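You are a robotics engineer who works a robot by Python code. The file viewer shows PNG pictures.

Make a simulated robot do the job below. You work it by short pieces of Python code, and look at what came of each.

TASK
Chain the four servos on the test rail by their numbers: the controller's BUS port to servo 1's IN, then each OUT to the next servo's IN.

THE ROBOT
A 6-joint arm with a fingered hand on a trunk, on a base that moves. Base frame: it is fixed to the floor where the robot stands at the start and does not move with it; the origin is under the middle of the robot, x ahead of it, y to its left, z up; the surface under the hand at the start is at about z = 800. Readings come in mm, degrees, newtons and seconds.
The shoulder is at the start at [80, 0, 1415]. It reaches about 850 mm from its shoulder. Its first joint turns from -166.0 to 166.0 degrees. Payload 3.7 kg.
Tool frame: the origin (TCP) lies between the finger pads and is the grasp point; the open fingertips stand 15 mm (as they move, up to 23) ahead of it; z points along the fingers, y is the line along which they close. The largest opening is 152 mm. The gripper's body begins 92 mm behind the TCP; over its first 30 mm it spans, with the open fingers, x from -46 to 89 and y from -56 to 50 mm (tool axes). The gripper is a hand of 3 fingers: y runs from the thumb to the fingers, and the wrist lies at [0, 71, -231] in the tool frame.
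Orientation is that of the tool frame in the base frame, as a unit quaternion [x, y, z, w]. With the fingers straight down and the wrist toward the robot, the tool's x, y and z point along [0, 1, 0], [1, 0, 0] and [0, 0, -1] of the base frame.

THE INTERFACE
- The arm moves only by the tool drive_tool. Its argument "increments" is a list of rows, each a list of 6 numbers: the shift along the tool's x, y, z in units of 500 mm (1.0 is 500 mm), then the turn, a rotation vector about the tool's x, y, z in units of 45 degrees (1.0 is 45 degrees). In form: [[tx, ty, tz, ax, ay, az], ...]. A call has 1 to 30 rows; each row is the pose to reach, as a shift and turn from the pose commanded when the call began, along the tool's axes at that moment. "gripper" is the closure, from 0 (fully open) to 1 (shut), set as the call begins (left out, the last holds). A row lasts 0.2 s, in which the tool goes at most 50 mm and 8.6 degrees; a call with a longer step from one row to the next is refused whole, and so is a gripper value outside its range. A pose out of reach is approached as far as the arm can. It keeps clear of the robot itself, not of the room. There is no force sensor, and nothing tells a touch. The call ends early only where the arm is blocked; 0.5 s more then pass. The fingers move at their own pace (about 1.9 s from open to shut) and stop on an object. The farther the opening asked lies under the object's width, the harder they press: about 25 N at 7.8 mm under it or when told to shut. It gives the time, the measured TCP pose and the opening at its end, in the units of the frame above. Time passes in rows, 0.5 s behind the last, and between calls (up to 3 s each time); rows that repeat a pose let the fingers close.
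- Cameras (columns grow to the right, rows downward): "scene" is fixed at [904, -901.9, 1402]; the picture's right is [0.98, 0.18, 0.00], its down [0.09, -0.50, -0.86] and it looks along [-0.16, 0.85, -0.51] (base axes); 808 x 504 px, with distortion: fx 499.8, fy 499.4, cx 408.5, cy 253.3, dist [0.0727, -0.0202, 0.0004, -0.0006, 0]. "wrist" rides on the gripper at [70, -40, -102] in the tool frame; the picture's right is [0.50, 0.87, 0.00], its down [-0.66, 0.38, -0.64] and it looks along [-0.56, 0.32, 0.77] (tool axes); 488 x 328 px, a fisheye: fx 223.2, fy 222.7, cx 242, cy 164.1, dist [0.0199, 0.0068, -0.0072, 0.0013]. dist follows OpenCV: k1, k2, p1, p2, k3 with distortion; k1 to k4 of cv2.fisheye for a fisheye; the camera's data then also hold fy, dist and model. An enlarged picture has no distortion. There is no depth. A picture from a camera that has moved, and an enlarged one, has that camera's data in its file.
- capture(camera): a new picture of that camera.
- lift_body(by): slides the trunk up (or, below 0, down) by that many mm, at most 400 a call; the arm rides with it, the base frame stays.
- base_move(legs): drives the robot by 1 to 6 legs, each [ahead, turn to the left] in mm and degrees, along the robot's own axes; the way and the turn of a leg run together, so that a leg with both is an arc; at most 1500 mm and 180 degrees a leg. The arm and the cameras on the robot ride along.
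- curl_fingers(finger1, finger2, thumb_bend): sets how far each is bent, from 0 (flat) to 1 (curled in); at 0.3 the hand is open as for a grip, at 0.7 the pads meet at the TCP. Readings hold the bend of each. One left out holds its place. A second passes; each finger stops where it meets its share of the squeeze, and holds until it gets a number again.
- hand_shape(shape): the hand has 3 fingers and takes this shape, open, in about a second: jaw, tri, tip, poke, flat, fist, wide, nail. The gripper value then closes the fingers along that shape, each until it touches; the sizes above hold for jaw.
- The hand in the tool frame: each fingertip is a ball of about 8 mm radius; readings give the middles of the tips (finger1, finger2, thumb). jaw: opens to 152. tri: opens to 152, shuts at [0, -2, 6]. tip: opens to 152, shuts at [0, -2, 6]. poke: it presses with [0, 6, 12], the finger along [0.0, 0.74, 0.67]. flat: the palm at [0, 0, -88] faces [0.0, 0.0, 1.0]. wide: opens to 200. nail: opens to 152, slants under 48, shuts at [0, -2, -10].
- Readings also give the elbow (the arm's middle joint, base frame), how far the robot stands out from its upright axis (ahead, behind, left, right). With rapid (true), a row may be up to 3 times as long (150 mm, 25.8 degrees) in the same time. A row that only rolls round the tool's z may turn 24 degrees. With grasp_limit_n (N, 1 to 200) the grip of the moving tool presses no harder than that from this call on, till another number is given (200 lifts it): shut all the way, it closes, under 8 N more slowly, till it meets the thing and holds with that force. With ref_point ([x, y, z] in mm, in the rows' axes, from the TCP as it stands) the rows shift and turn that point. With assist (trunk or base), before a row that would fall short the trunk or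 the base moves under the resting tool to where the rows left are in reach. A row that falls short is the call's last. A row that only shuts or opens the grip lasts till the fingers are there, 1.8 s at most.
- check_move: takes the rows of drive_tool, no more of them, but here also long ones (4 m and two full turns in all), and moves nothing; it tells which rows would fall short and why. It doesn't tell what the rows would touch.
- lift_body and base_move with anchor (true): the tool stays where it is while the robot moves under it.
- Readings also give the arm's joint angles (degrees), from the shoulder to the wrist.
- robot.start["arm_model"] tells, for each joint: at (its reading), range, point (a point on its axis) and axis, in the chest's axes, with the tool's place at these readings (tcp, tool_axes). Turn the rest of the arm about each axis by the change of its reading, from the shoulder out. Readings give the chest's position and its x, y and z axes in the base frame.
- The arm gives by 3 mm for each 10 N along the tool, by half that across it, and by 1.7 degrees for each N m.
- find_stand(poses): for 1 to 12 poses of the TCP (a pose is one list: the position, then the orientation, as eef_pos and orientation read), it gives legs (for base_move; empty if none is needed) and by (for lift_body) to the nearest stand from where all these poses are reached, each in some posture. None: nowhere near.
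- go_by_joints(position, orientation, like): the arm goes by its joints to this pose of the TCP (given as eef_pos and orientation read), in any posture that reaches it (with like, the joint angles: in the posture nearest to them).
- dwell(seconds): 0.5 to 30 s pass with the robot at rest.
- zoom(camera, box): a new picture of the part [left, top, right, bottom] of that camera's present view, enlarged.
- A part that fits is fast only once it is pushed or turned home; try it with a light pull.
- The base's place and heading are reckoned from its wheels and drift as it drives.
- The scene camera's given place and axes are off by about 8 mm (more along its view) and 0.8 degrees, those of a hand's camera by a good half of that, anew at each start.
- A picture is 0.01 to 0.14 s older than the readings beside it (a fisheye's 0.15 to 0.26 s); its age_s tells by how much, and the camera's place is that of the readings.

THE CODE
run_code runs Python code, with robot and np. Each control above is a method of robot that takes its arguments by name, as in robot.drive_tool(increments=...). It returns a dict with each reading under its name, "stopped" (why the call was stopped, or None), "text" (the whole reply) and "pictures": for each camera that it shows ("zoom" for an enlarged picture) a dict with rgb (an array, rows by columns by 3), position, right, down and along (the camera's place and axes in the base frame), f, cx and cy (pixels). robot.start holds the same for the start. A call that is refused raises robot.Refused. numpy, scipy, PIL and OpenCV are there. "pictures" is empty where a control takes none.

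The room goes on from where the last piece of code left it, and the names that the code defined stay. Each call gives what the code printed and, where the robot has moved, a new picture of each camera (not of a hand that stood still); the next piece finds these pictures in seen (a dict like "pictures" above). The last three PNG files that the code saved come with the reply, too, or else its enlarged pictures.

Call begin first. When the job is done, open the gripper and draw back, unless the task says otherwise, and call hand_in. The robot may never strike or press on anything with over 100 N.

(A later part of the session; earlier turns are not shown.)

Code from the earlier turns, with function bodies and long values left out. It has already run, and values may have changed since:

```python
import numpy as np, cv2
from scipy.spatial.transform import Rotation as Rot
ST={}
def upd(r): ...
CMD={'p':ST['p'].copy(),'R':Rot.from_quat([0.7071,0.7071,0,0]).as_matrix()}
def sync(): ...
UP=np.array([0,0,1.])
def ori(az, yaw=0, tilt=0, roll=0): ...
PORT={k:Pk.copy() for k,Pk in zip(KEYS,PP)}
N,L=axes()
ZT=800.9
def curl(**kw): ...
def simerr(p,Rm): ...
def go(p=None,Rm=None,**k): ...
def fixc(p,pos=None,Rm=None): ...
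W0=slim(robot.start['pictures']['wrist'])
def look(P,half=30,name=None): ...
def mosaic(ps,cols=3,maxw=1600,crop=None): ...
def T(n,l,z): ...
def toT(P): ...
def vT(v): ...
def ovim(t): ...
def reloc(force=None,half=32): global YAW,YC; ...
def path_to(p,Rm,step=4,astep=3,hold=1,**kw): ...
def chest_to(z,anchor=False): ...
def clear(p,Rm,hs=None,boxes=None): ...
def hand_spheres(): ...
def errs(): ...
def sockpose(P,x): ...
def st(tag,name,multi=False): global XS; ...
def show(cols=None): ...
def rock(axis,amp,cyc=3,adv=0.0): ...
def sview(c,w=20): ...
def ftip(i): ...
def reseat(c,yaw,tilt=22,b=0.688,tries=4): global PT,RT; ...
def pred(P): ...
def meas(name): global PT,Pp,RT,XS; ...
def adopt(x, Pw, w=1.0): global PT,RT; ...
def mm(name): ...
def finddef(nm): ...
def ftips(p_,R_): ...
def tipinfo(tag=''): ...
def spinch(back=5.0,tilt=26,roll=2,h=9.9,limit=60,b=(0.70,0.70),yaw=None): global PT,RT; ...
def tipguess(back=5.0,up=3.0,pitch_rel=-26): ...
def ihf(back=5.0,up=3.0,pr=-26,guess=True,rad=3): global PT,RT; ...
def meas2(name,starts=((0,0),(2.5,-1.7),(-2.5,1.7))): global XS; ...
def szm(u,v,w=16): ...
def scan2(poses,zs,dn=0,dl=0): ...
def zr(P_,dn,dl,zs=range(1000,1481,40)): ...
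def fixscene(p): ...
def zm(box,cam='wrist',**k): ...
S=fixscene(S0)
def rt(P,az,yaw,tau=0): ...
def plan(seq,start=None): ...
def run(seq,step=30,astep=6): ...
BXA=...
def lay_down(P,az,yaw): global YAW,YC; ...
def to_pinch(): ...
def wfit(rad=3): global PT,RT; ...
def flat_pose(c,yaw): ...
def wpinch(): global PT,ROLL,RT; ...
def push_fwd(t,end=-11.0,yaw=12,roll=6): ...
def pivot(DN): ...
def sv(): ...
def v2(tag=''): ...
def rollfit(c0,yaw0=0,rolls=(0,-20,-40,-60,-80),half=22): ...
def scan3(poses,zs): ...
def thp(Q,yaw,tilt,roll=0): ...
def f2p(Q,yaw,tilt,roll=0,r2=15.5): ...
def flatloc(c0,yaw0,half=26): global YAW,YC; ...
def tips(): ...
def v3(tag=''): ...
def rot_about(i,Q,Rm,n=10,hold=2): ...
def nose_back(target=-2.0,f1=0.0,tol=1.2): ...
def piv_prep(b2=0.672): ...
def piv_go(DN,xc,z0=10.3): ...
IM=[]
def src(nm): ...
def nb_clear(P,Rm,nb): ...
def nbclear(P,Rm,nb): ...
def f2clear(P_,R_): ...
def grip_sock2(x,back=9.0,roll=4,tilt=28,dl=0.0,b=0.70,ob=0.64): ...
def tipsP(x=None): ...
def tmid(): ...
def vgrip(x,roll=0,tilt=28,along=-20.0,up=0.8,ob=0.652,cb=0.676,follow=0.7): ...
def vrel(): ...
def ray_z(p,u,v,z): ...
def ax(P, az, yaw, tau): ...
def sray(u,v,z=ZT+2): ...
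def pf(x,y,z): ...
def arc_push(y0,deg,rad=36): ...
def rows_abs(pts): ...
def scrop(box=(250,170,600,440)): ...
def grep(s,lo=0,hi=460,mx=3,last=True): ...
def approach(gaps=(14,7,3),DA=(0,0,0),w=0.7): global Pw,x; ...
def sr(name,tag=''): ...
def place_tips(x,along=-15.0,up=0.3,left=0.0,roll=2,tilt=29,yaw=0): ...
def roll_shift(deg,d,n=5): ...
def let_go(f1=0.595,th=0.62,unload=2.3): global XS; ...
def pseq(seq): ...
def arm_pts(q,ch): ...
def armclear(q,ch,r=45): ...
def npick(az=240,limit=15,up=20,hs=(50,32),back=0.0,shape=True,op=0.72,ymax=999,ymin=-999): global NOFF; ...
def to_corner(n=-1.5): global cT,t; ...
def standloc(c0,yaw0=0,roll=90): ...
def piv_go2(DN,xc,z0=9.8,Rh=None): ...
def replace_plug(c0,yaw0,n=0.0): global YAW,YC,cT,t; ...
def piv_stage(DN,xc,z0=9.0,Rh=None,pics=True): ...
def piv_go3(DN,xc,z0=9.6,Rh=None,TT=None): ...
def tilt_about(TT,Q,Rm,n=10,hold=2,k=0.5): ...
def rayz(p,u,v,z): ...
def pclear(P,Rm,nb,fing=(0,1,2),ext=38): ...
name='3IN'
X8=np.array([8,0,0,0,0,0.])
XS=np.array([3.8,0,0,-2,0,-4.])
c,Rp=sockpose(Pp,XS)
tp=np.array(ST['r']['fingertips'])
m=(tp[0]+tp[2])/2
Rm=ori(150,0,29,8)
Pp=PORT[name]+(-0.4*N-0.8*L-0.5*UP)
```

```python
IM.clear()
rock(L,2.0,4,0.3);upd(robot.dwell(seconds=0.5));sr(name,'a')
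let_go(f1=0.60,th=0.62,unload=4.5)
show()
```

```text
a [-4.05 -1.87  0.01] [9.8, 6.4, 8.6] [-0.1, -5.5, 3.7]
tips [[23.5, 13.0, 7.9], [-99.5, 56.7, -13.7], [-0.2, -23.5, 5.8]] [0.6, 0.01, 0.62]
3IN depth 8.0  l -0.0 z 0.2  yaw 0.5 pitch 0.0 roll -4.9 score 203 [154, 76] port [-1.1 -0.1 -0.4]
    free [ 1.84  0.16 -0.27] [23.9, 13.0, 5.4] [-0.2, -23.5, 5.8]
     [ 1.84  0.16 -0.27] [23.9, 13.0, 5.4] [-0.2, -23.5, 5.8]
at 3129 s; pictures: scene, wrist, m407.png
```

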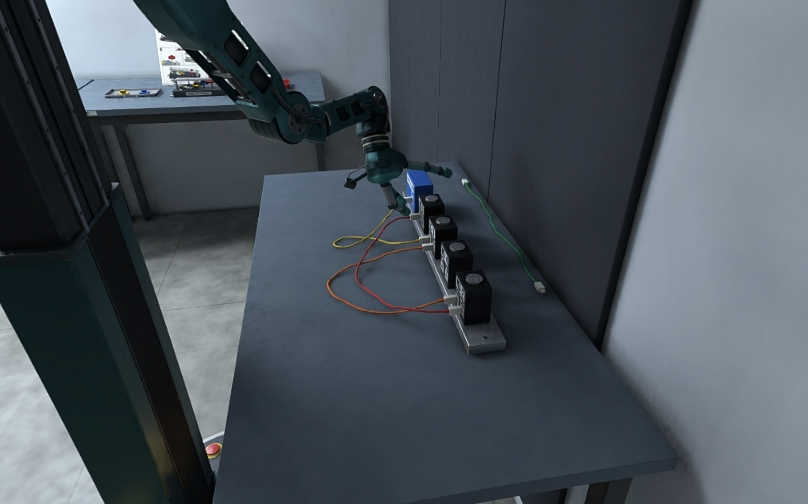

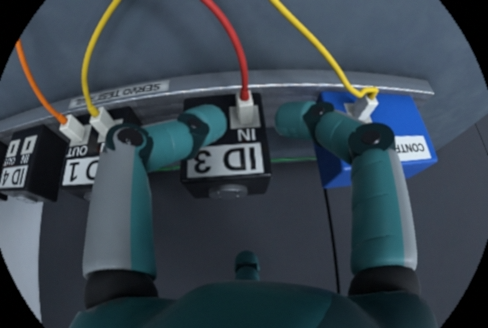

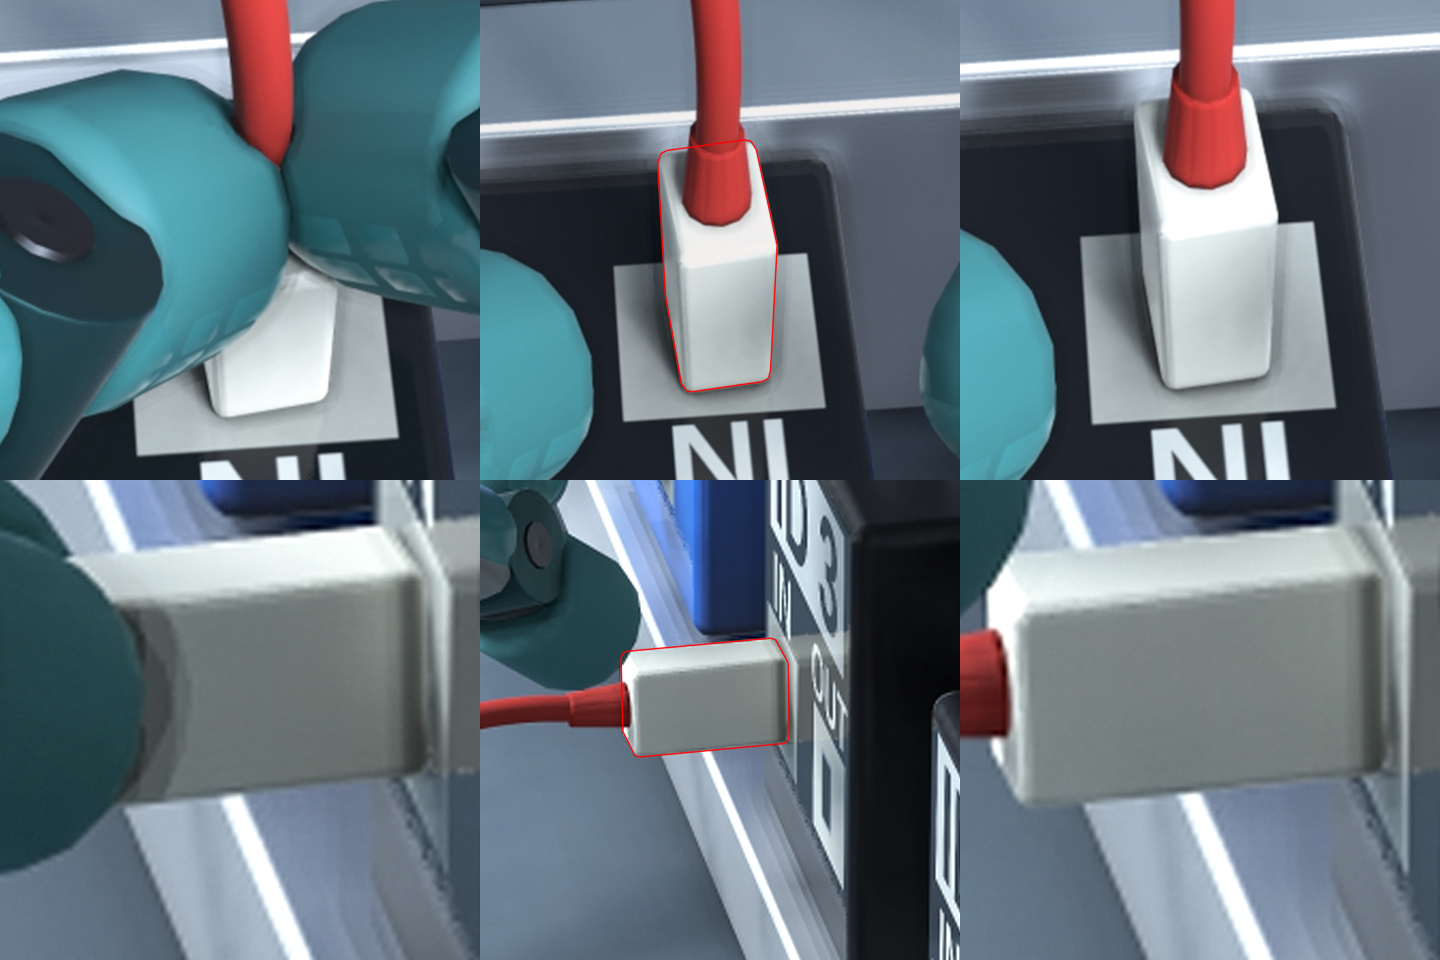

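```python
GR=T(918.6,-388.8,ZT+5)
print(src('clear'))
seq=[(T(660,-150,905),ori(150,0,30)),('c',1470),(T(640,-300,925),ori(150,0,28)),(T(640,-480,925),ori(150,0,24)),(T(660,-630,925),ori(150,25,10)),(T(700,-660,915),ori(150,55,0)),('c',1370),(T(800,-660,900),ori(150,60,0)),('c',1245),(T(870,-620,880),ori(150,60,0)),(T(875,-420,865),ori(150,60,0))]
ok,s_=plan(seq);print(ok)
```

```text
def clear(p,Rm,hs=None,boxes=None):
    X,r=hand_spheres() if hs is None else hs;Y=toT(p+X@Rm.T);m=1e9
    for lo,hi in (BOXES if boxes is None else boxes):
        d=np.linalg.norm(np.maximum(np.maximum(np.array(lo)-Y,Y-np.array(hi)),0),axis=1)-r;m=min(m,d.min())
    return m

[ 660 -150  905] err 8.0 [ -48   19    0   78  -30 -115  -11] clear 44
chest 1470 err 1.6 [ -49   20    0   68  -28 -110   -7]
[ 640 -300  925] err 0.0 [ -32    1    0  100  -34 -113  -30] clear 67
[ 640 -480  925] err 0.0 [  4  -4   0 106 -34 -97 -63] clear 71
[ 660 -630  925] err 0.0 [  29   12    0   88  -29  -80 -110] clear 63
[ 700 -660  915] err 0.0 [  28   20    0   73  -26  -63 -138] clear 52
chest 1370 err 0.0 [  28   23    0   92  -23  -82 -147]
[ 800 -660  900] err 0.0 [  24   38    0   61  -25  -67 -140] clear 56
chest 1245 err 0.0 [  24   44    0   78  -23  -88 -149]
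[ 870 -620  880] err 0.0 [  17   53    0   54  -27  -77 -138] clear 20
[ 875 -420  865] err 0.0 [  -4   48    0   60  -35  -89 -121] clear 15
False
at 3129 s; pictures: none, as the robot has not moved
```

```python
go(CMD['p']-N*18+UP*6,step=8,quiet=True)
chest_to(1470,anchor=True);sync()
seq=[(T(660,-170,912),ori(150,0,33)),(T(640,-300,925),ori(150,0,30)),(T(640,-480,925),ori(150,0,24)),(T(660,-630,925),ori(150,25,10)),(T(690,-665,915),ori(150,55,0))]
ok,s_=plan(seq);print(ok,robot.check_move(increments=rows_abs(seq))['text'][:100])
assert ok
run(seq)
upd(robot.hand_shape(shape='nail'));go(CMD['p'],hold=8,gripper=0.77,grasp_limit_n=30,quiet=True)
seq=[('c',1370),(T(800,-660,900),ori(150,60,0)),('c',1245),(T(868,-620,880),ori(150,60,0)),(T(872,-410,862),ori(150,60,0))]
ok,s_=plan(seq);print(ok,ST['r']['fingertips'])
```

```text
tcp(T) [ 676.76 -109.76  891.9 ] err [-0.27  0.67 -0.37] 0.10 deg q [ -48.3   28.4    0.    54.   -23.1 -101.9   -3.5] open 28.5
chest [ 360.9 -285.3 1470. ]
[ 660 -170  912] err 0.0 [ -48   16    0   76  -31 -110   -8] clear 53
[ 640 -300  925] err 0.0 [ -32    0    0  101  -34 -111  -28] clear 67
[ 640 -480  925] err 0.0 [  4  -4   0 106 -34 -97 -63] clear 71
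[ 660 -630  925] err 0.0 [  29   12    0   88  -29  -79 -111] clear 63
[ 690 -665  915] err 0.0 [  30   19    0   75  -25  -63 -139] clear 57
True every row is in reach
fingertips at the last pose, as now bent (base frame): [[869.0, -370.0, 910.0]
chest 1370 err 0.0 [  30   22    0   94  -22  -82 -148]
[ 800 -660  900] err 0.0 [  24   38    0   61  -25  -67 -140] clear 94
chest 1245 err 0.0 [  24   44    0   78  -23  -88 -149]
[ 868 -620  880] err 0.0 [  17   53    0   55  -27  -77 -138] clear 38
[ 872 -410  862] err 0.0 [  -5   48    0   61  -36  -90 -121] clear 16
True [[21.8, 12.9, -10.6], [-22.3, 13.0, -10.3], [-0.1, -25.4, -10.2]]
at 3145 s; pictures: scene, wrist
```

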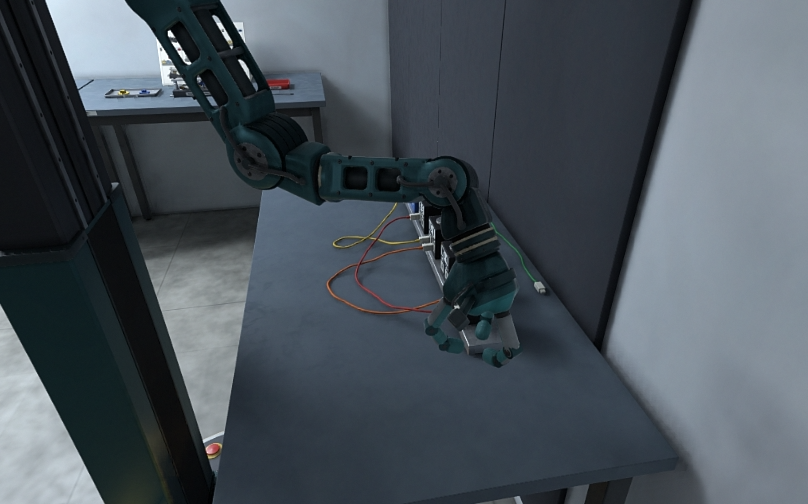

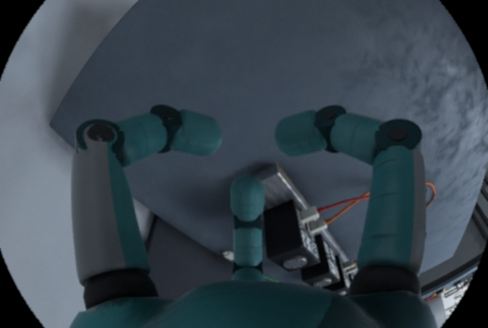

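```python
print('arm',armclear(s_[0],s_[3]))
run(seq[:4]);sync()
go(T(874,-420,858),ori(150,60,0),step=18,hold=2,quiet=True);print(errs(),armclear(ST['q'],ST['chest']))
YC=GR.copy();YAW=-90
t=reloc(force=0,half=34)
w=fixc(W0);mosaic([ovim(t),look(T(940,-400,801),70)],2,1200)
```

```text
arm 54
tcp(T) [ 691.68 -665.83  916.9 ] err [ 1.68 -0.83  1.9 ] 0.23 deg q [  29.8   21.6    0.    93.5  -21.9  -81.3 -148.1] open 33.6
chest [ 362.  -284.6 1371.4]
tcp(T) [ 802.11 -661.61  902.2 ] err [ 2.11 -1.61  2.2 ] 0.27 deg q [  23.8   43.8    0.    78.   -22.2  -87.9 -149.6] open 33.6
chest [ 362.6 -286.6 1246.5]
(array([-0.01,  0.6 , -2.1 ]), array([-0.44, -0.26,  0.19])) 52
plug [ 919.66 -390.53  805.77] [-90.26   0.9    1.  ] 0.037 1.0
at 3155 s; pictures: scene, wrist, m408.png
```

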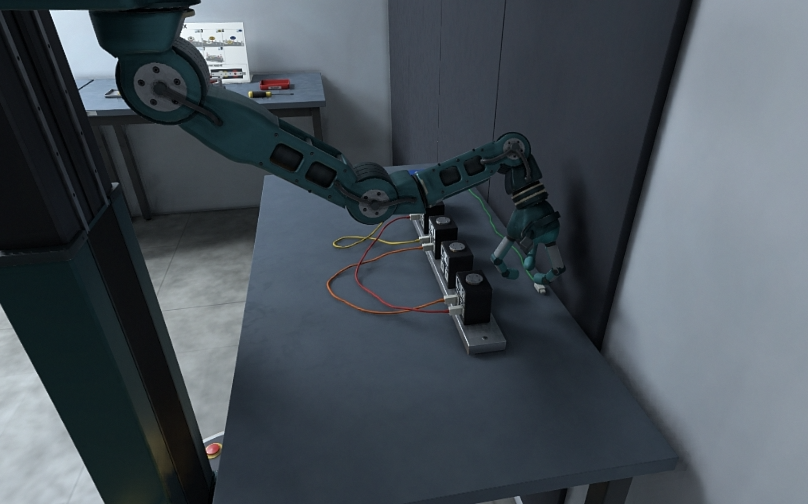

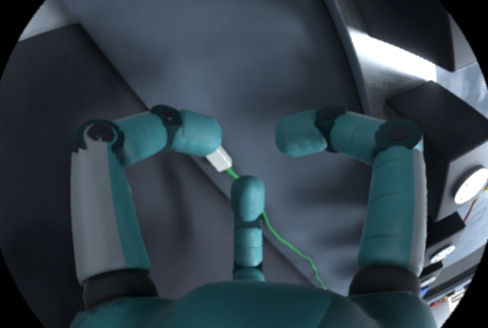

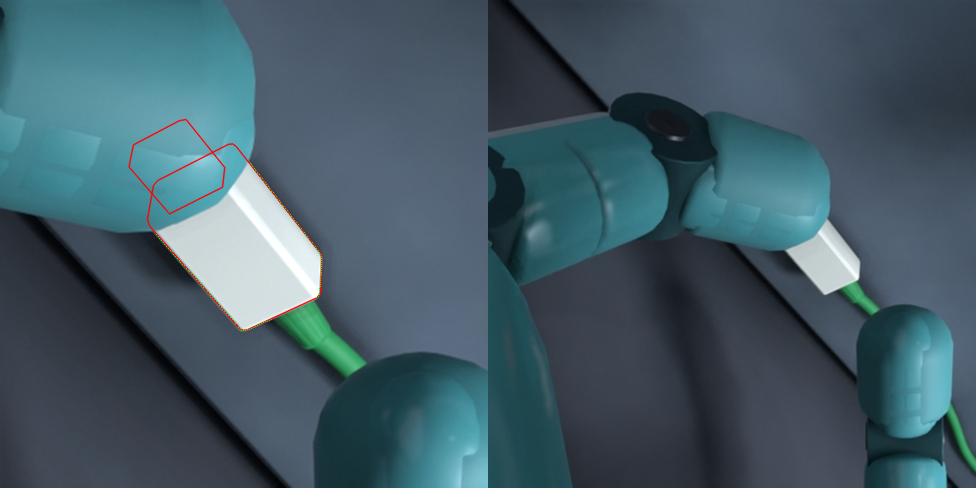

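```python
p=t[0]
for u,v in((60,225),(170,350),(285,485),(25,220),(130,350),(255,485)):
    print(u,v,np.round(toT(rayz(p,u,v,ZT)),1))
s=szm(590,330,30);s2=szm(541,288,20)
mosaic([s,s2,zm([0,0,200,200])],3,1800)
```

```text
60 225 [ 942.9 -402.7  800.9]
170 350 [ 943.6 -374.7  800.9]
285 485 [ 945.  -339.5  800.9]
25 220 [ 946.7 -406.   800.9]
130 350 [ 949.  -377.8  800.9]
255 485 [ 949.4 -342.   800.9]
at 3155 s; pictures: m409.png
```

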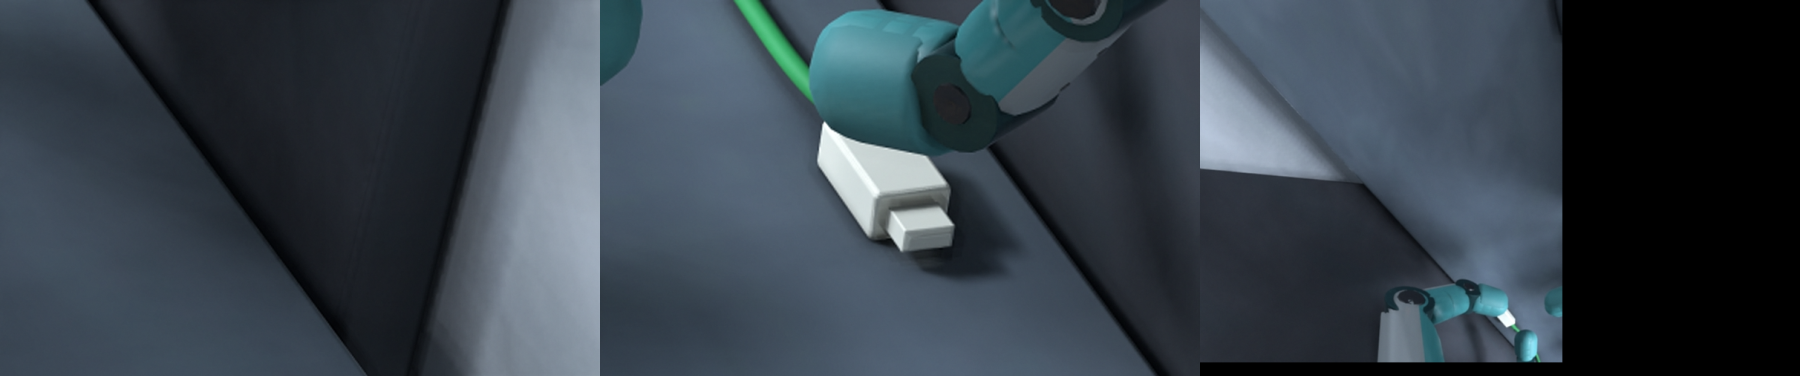

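```python
w3=fixc(zm([0,0,200,200]))
def rayd(p,u,v):
    d=np.array(p['along'])+np.array(p['right'])*(u-p['cx'])/p['f']+np.array(p['down'])*(v-p['cy'])/p['f'];return toT(np.array(p['position'])),vT(d)
k=1/0.7426
for a,b in (((500*k,0),(0,226)),((412*k,375*k),(218,248))):
    o1,d1=rayd(s,*a);o2,d2=rayd(w3,*b)
    tt=np.linalg.solve(np.c_[d1[:2],-d2[:2]],o2[:2]-o1[:2]);print(o1+d1*tt[0],o2+d2*tt[1])
print(toT(S['position']))
mosaic([s,w3],2,1400)
```

```text
[ 958.58 -567.    874.92] [ 958.58 -567.    867.68]
[ 959.68 -566.57  792.08] [ 959.68 -566.57  779.52]
[  510.58 -1168.84  1402.  ]
at 3155 s; pictures: m410.png
```

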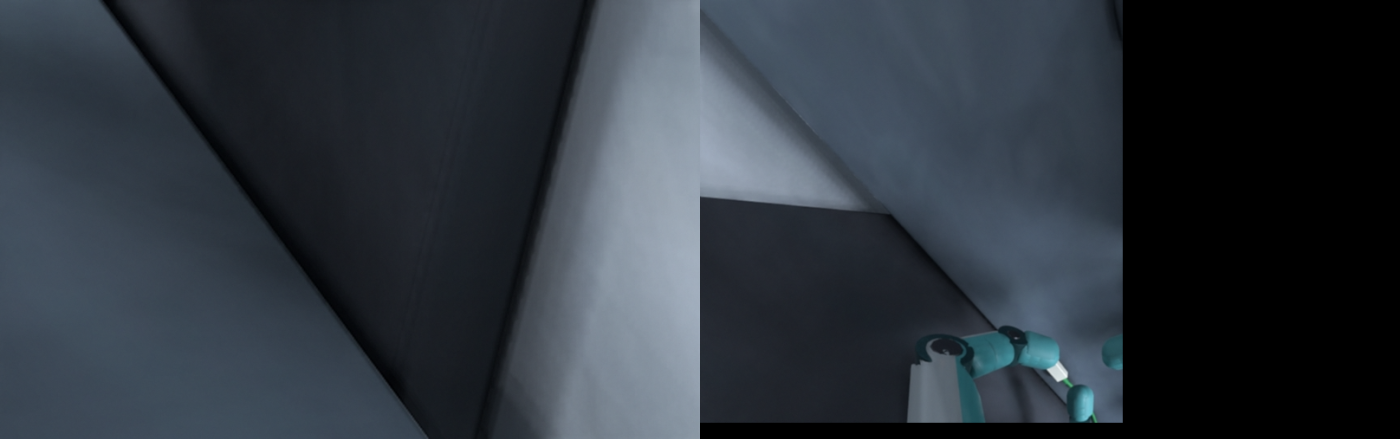

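```python
go(T(866,-400,866),ori(150,70,0),step=12,hold=1,quiet=True)
upd(robot.curl_fingers(finger2=0.15,thumb_bend=0.38));upd(robot.dwell(seconds=0.8));curl(finger1=0.95);upd(robot.dwell(seconds=1.0));print(ST['r']['fingertips'],ST['r']['bend'])
t=reloc(force=0,half=34)
TT=np.array(ST['r']['fingertips'][2]);X,r=hand_spheres()
def rk(n_,l_,z_,yaw=70,tilt=7):
    Rm=Rot.from_rotvec(-L*np.radians(tilt)).as_matrix()@ori(150,yaw,0);return T(n_,l_,z_)-Rm@TT,Rm
for n_ in (938,895):
    P_,R_=rk(n_,-387,ZT+10.5);Y=toT(P_+X@R_.T);print(n_,'max n',np.round(Y[:,0]+r),'\n min n',np.round(Y[:,0]-r),'\n min z',np.round(Y[:,2]-r-ZT),simerr(P_,R_))
mosaic([ovim(t)])
```

```text
tips [[-8.7, -4.6, -27.2], [-89.2, 50.8, -2.7], [0.8, -69.8, 6.4]] [0.87, 0.14, 0.4]
[[-18.5, -10.5, -39.0], [-89.2, 50.8, -2.7], [0.8, -69.8, 6.4]] [0.95, 0.14, 0.38]
plug [ 918.55 -391.6   805.9 ] [-89.26   0.36  -1.42] 0.06 0.81
938 max n [919. 943. 963. 947. 938. 932. 926. 917. 948. 946. 943. 931. 931. 874. 875.] 
 min n [899. 921. 939. 923. 918. 910. 902. 893. 928. 924. 919. 907. 827. 830. 765.] 
 min z [ 43.  47.  45.  67.   8.  27.  50.  68.   0.  22.  47.  67.  74.  93. 180.] (2.683964886580688e-12, array([ -12.98,   44.95,    0.  ,   53.92,  -38.05,  -74.77, -112.49]))
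895 max n [876. 900. 920. 904. 895. 889. 883. 874. 905. 903. 900. 888. 888. 831. 832.] 
 min n [856. 878. 896. 880. 875. 867. 859. 850. 885. 881. 876. 864. 784. 787. 722.] 
 min z [ 43.  47.  45.  67.   8.  27.  50.  68.   0.  22.  47.  67.  74.  93. 180.] (2.828961112434139e-13, array([ -14.14,   35.79,    0.  ,   71.72,  -37.43,  -82.29, -116.97]))
at 3160 s; pictures: scene, wrist, m411.png
```

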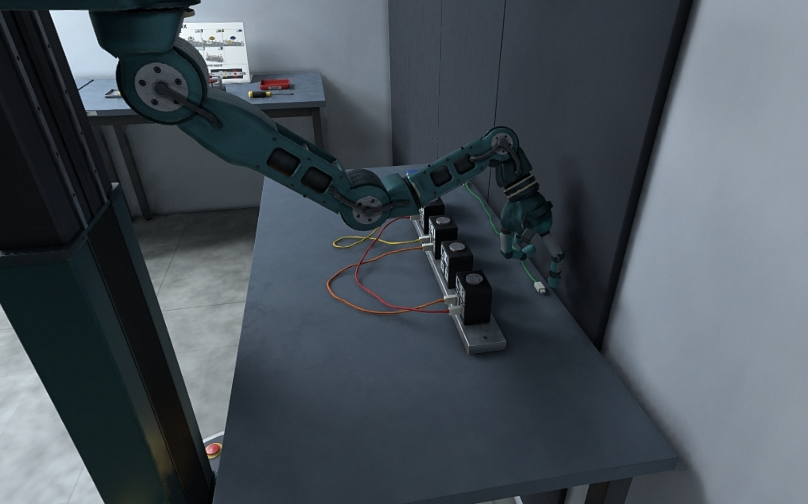

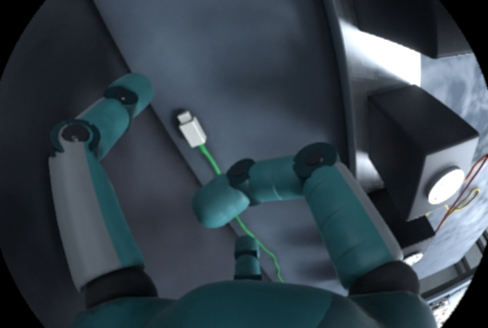

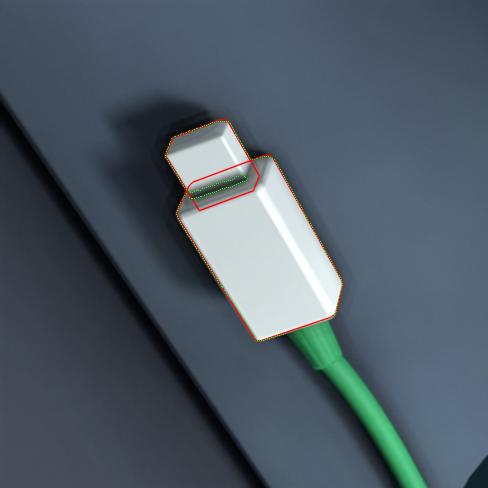

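```python
go(*rk(930,-388,ZT+45),step=10,hold=1,quiet=True)
go(*rk(937,-388,ZT+26),step=6,hold=2,quiet=True);print(errs()[0],toT(ftip(2)))
e=ST['p']-CMD['p'];P_,R_=rk(937,-388,ZT+10.8)
path_to(P_-e*0.6,R_,step=3,hold=2);upd(robot.dwell(seconds=0.5));print(errs()[0],toT(ftip(2)),ST['r']['bend'])
mosaic([look(YC,34),szm(541,288,20)],2,1300)
```

```text
[ 0.51 -0.79 -1.66] [ 937.69 -388.65  825.43]
[-0.82 -0.52 -1.85] [ 936.05 -387.9   811.03] [0.95, 0.14, 0.38]
at 3165 s; pictures: scene, wrist, m412.png
```

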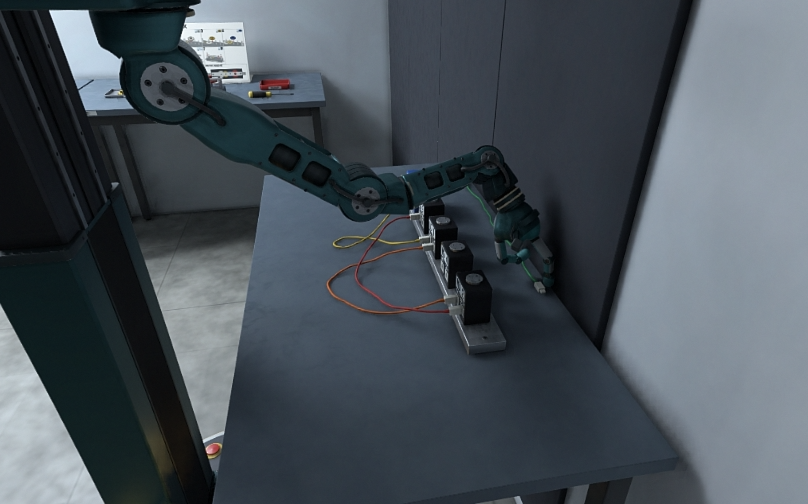

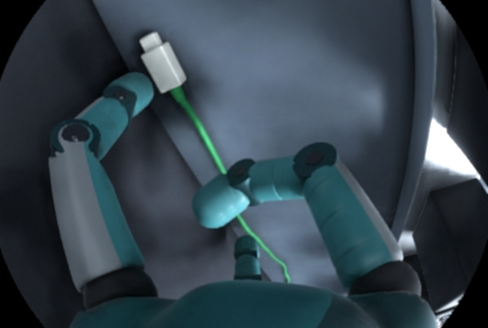

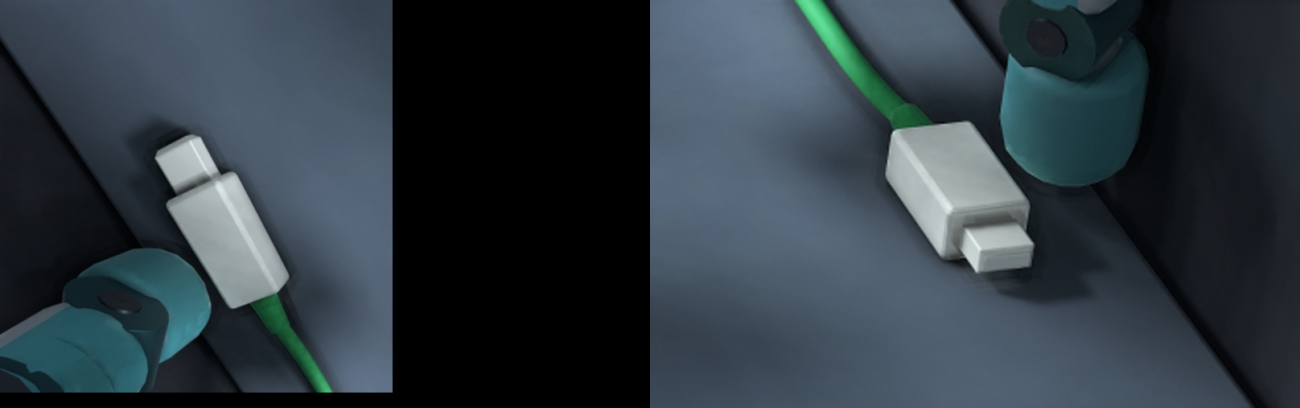

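```python
C=[]
for k in range(2):
    path_to(CMD['p']-N*19-L*1.0,CMD['R'],step=3.5,hold=2);upd(robot.dwell(seconds=0.5));print(errs()[0],toT(ftip(2)))
    YC=YC-N*(16 if k==0 else 19);t=reloc(force=0,half=34);C.append(ovim(t))
    if abs(YAW+90)>25: break
mosaic(C+[sview(YC,20)],3,1600)
```

```text
[-0.41 -0.58 -2.05] [ 917.47 -388.96  810.83]
plug [ 902.6  -391.41  807.55] [-95.69   2.26  -1.82] 0.057 0.83
[-0.75 -1.21 -1.85] [ 898.13 -390.58  811.03]
plug [ 883.45 -387.98  807.65] [-105.06    2.4     1.31] 0.025 0.99
at 3170 s; pictures: scene, wrist, m413.png
```

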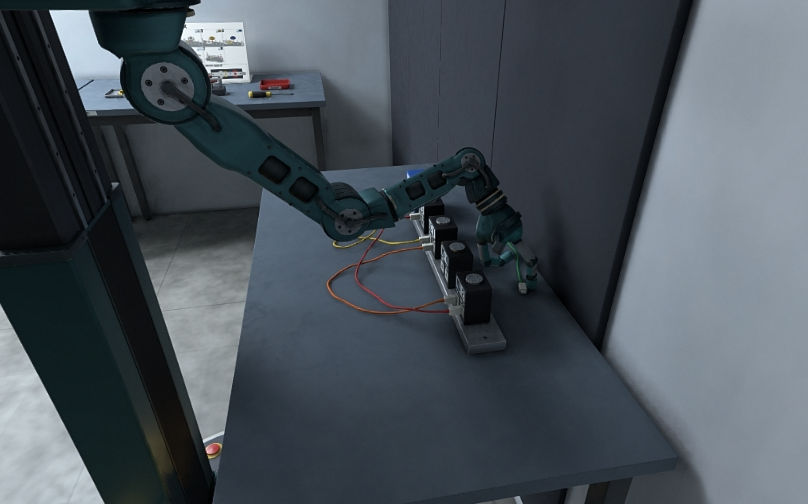

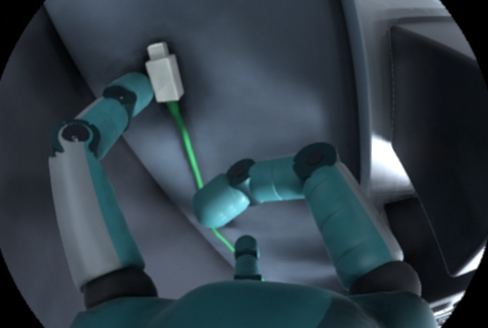

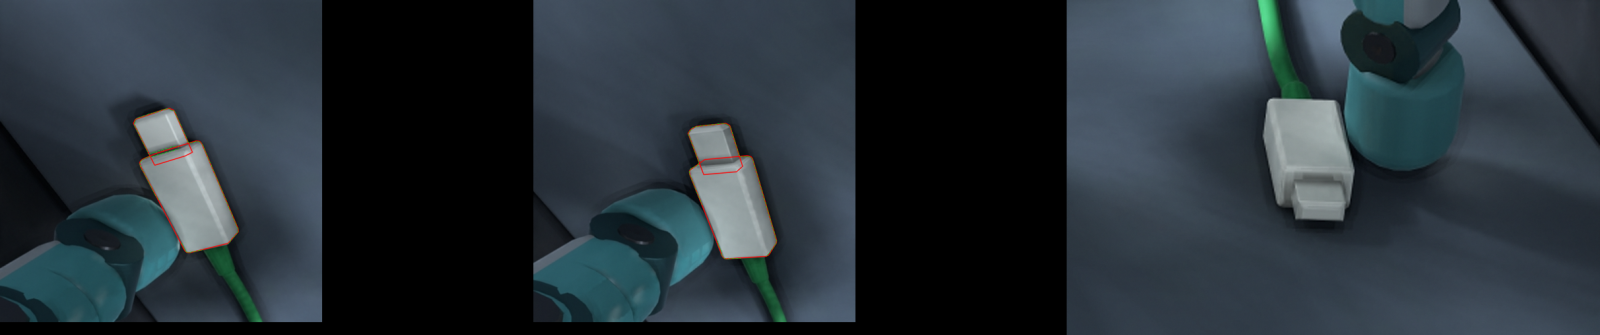

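```python
path_to(CMD['p']+N*5+UP*6,CMD['R'],step=3,hold=0)
go(T(872,-392,858),ori(300,-95,0),step=10,hold=1,quiet=True)
curl(finger1=0.6);upd(robot.dwell(seconds=0.5))
r=go(CMD['p'],hold=8,gripper=0.77,grasp_limit_n=30,quiet=True);print(r['fingertips'],r['shape'])
YC[2]=ZT+5
go(YC+UP*40-N*3,ori(300,-95,0),step=8,hold=2,quiet=True)
t=reloc(force=0,half=34);print(clear(YC-UP*6+N*4.6,ori(300,-95,0),None,BXA))
mosaic([ovim(t)])
```

```text
tips [[12.8, 8.3, -0.6], [-89.2, 50.8, -2.7], [0.0, -70.0, 6.8]] [0.69, 0.14, 0.41]
[[21.5, 12.9, -10.5], [-23.9, 14.6, -9.9], [-0.5, -26.3, -9.6]] nail
plug [ 883.96 -389.21  806.9 ] [-104.57   -0.66   -1.76] 0.031 1.0
17.438633551309294
at 3177 s; pictures: scene, wrist, m414.png
```

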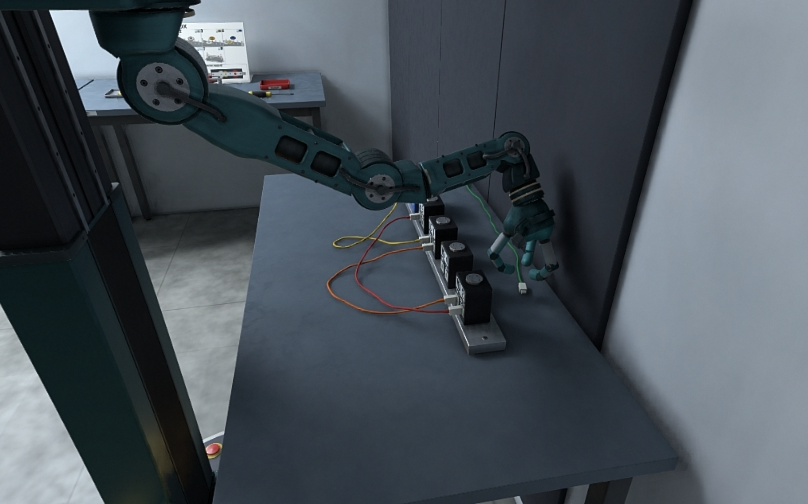

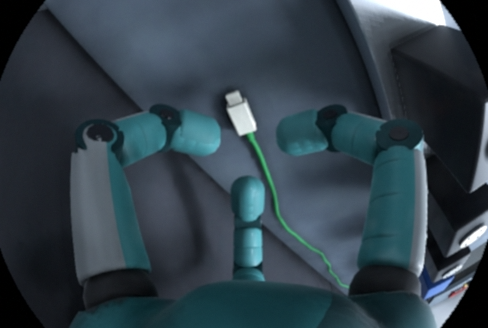

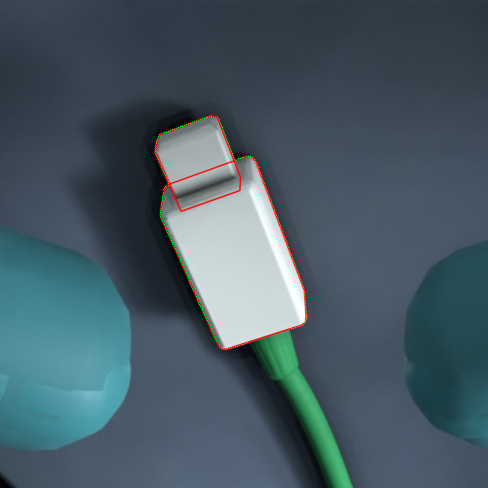

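```python
t=npick(300,limit=10,hs=(32,),shape=False,op=0.77,ymin=-100)
seqD=[rt(T(872,-440,822),300,-96),rt(T(862,-600,825),300,-95),rt(T(815,-700,828),300,-105),rt(T(700,-730,835),300,-135,12),('c',1380),rt(T(610,-690,845),300,-165,22),('c',1470),rt(T(600,-560,880),300,-195,28),rt(T(565,-480,890),300,-208,24),rt(T(560,-385,890),300,-222,26),rt(T(500,-300,870),300,-215,22),rt(T(450,-200,840),300,-220,15)]
ok,_=plan(seqD);print(ok)
mosaic([look(ST['p'],30),scrop((380,150,620,340))],2,1300)
```

```text
plug [ 884.04 -388.94  806.82] [-104.73    0.22   -0.18] 0.034 1.0
[-0.37 -1.64 -1.2 ]
[[16.2, 8.5, -9.6], [-8.6, 5.1, -10.6], [-0.2, -13.7, -12.9]] 13.3
[ 872 -440  822] err 0.0 [  -2   48    0   52  -37  -84 -113] clear 19
[ 862 -600  825] err 0.0 [  15   49    0   50  -31  -73 -127] clear 15
[ 815 -700  828] err 0.0 [  25   49    0   51  -31  -74 -128] clear 68
[ 700 -730  835] err 0.0 [  32   29    0   89  -38  -92 -113] clear 119
chest 1380 err 0.0 [ 32  26   0  65 -41 -70 -96]
[ 610 -690  845] err 0.0 [ 33   7   0  94 -40 -89 -74] clear 133
chest 1470 err 0.0 [ 33   9   0  72 -42 -74 -61]
[ 600 -560  880] err 0.0 [  21   -4    0   98  -23 -100  -32] clear 108
[ 565 -480  890] err 0.0 [  13  -10    0  108  -10 -112  -16] clear 121
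[ 560 -385  890] err 0.0 [   1  -14    0  111    9 -110   11] clear 134
[ 500 -300  870] err 0.0 [ -19  -18    0  110   16 -107   24] clear 165
[ 450 -200  840] err 0.0 [-41 -11   0  97  30 -97  48] clear 214
True
at 3185 s; pictures: scene, wrist, m415.png
```

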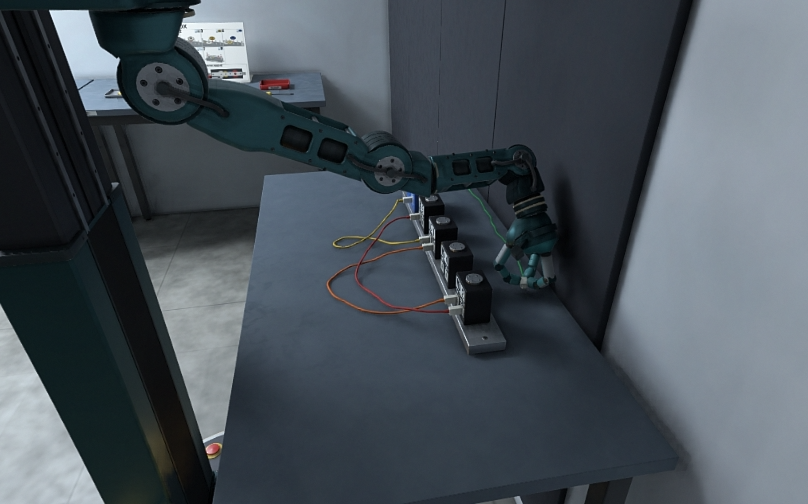

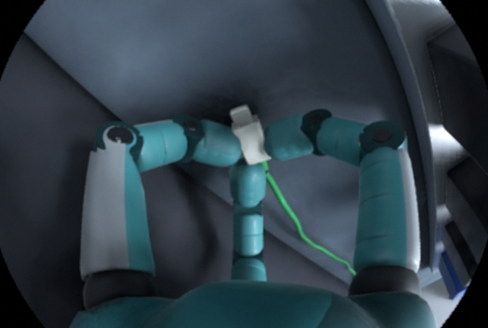

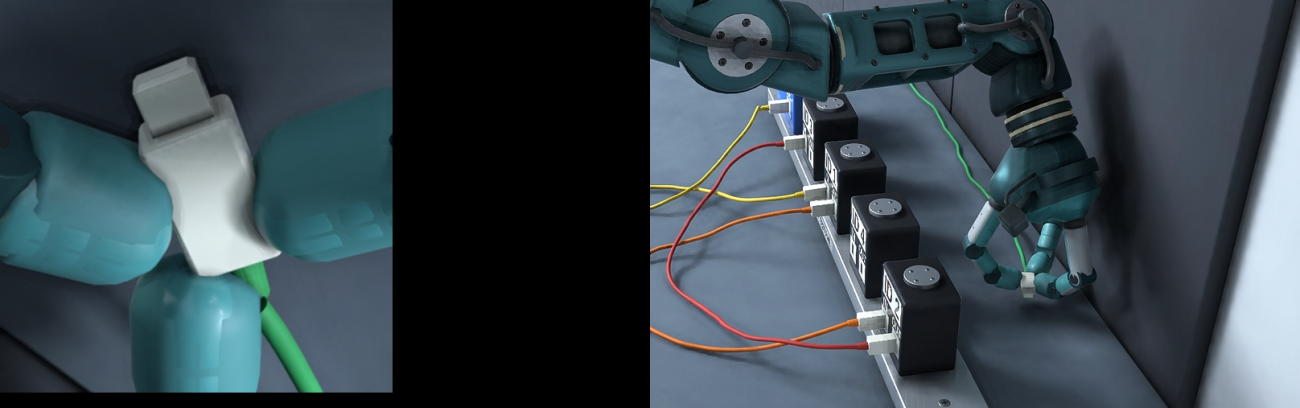

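```python
C=[]
run(seqD[:2],step=20);print(ST['r']['opening']);C.append(look(ST['p'],30))
run(seqD[2:4],step=20);print(ST['r']['opening']);C.append(look(ST['p'],30))
mosaic(C+[scrop((380,150,660,420))],3,1600)
```

```text
13.4
13.4
at 3192 s; pictures: scene, wrist, m416.png
```

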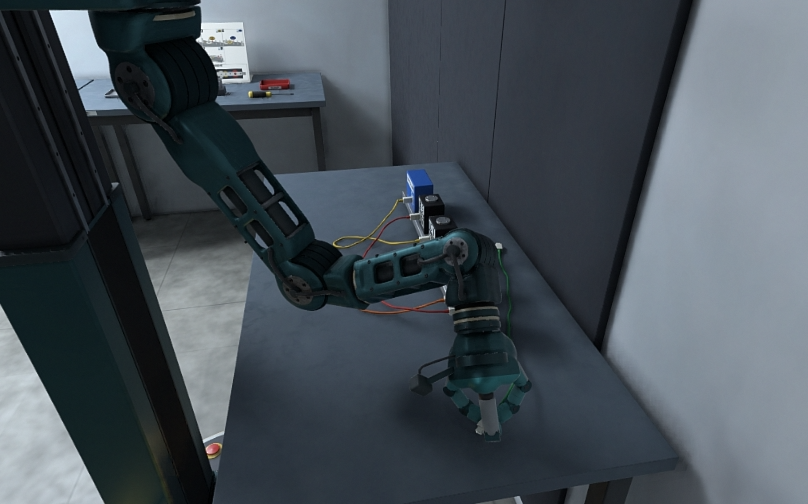

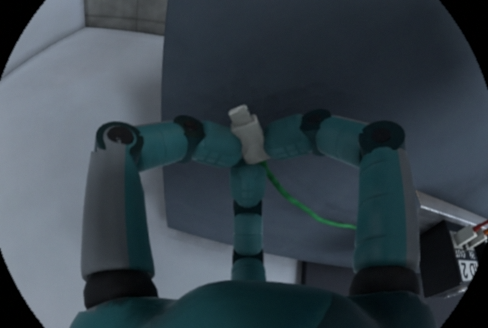

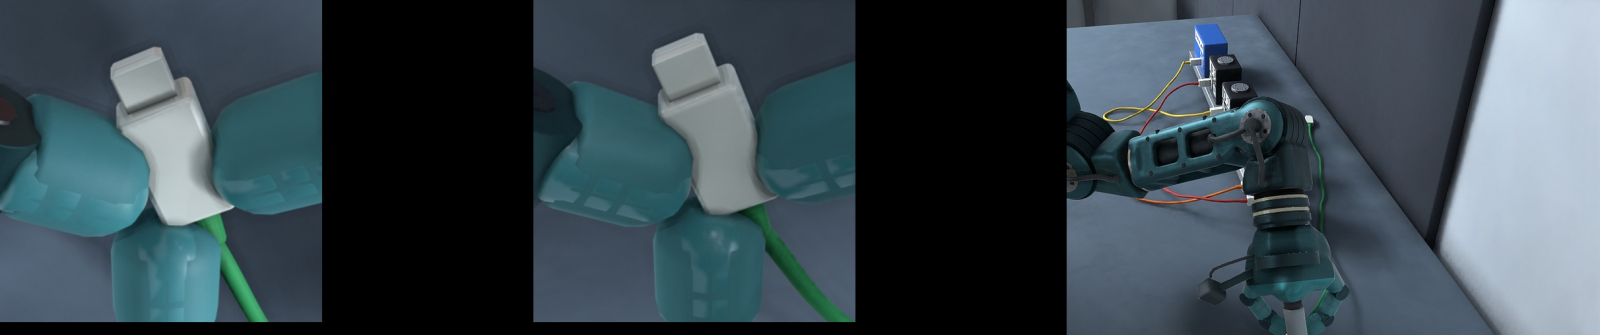

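```python
C=[]
run(seqD[4:7],step=20);sync()
print(robot.check_move(increments=rows_abs(seqD[7:]))['text'][:300])
run(seqD[7:9],step=20);print(ST['r']['opening']);C.append(scrop((280,190,620,420)))
mosaic(C+[look(ST['p'],30)],2,1400)
```

```text
tcp(T) [ 701.27 -732.05  834.4 ] err [ 1.27 -2.05 -0.6 ] 0.47 deg q [ 32.3  25.9   0.   64.5 -41.4 -69.9 -95.5] open 13.3
chest [ 361.5 -286.9 1378.6]
tcp(T) [ 610.68 -691.1   843.6 ] err [ 0.68 -1.1  -1.4 ] 0.55 deg q [ 33.6   9.4   0.   71.3 -42.5 -73.3 -60.3] open 13.3
chest [ 361.5 -286.4 1468.2]
every row is in reach
fingertips at the last pose, as now bent (base frame): [[502.0, -3.0, 855.0], [503.0, -29.0, 851.0], [483.0, -24.0, 851.0]]
13.3
at 3206 s; pictures: scene, wrist, m417.png
```

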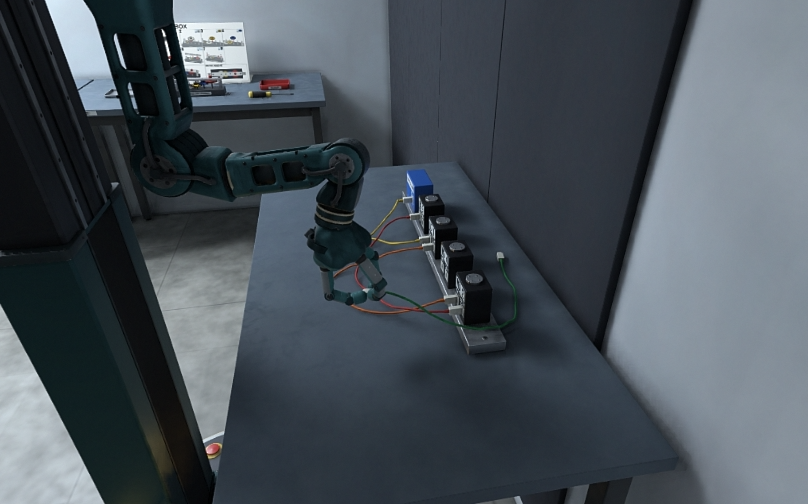

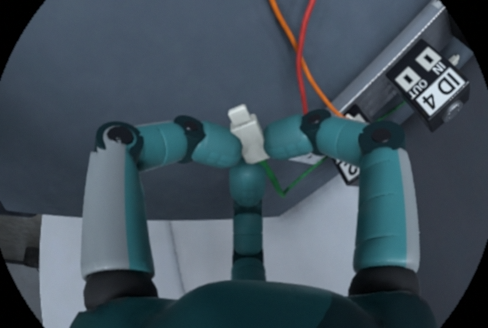

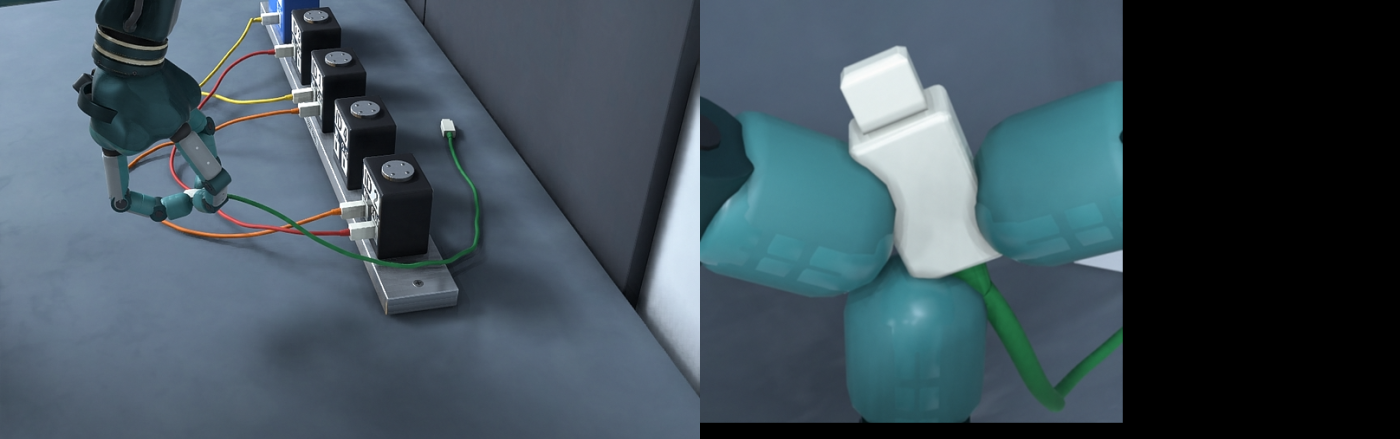

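```python
C=[]
run(seqD[9:10],step=18);C.append(scrop((280,190,620,420)))
run(seqD[10:11],step=18);C.append(scrop((280,190,620,420)));print(ST['r']['opening'])
mosaic(C,2,1600)
```

```text
13.3
at 3209 s; pictures: scene, wrist, m418.png
```

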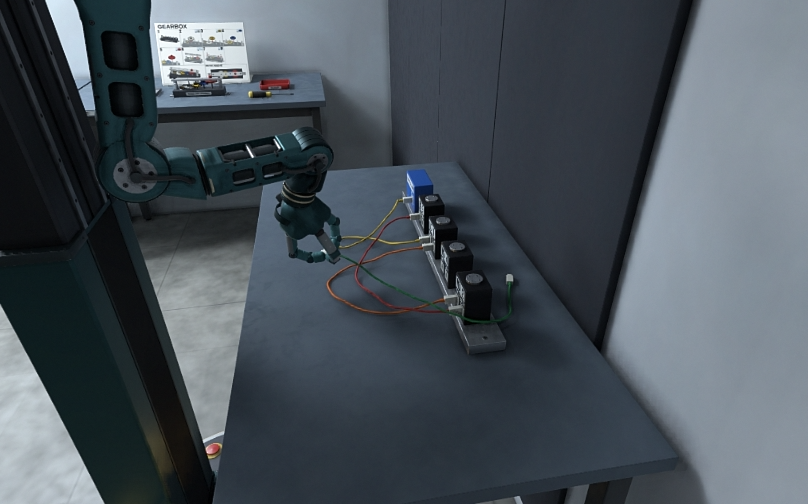

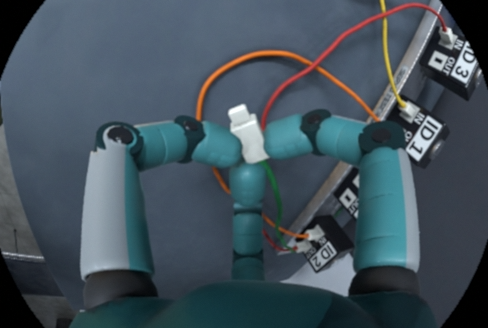

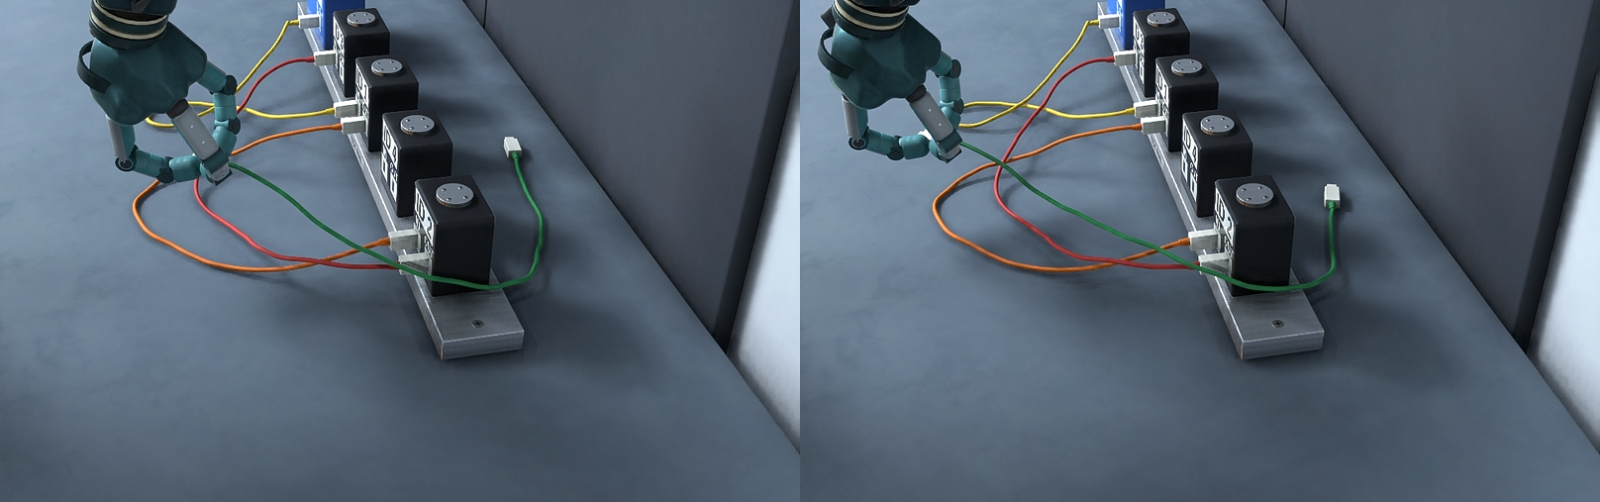

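```python
C=[]
run([rt(T(470,-240,855),300,-218,18)],step=15);C.append(scrop((280,190,620,420)))
run([rt(T(450,-200,835),300,-220,10)],step=12);C.append(scrop((280,190,620,420)));print(ST['r']['opening'])
mosaic(C,2,1600)
```

```text
13.3
at 3213 s; pictures: scene, wrist, m419.png
```

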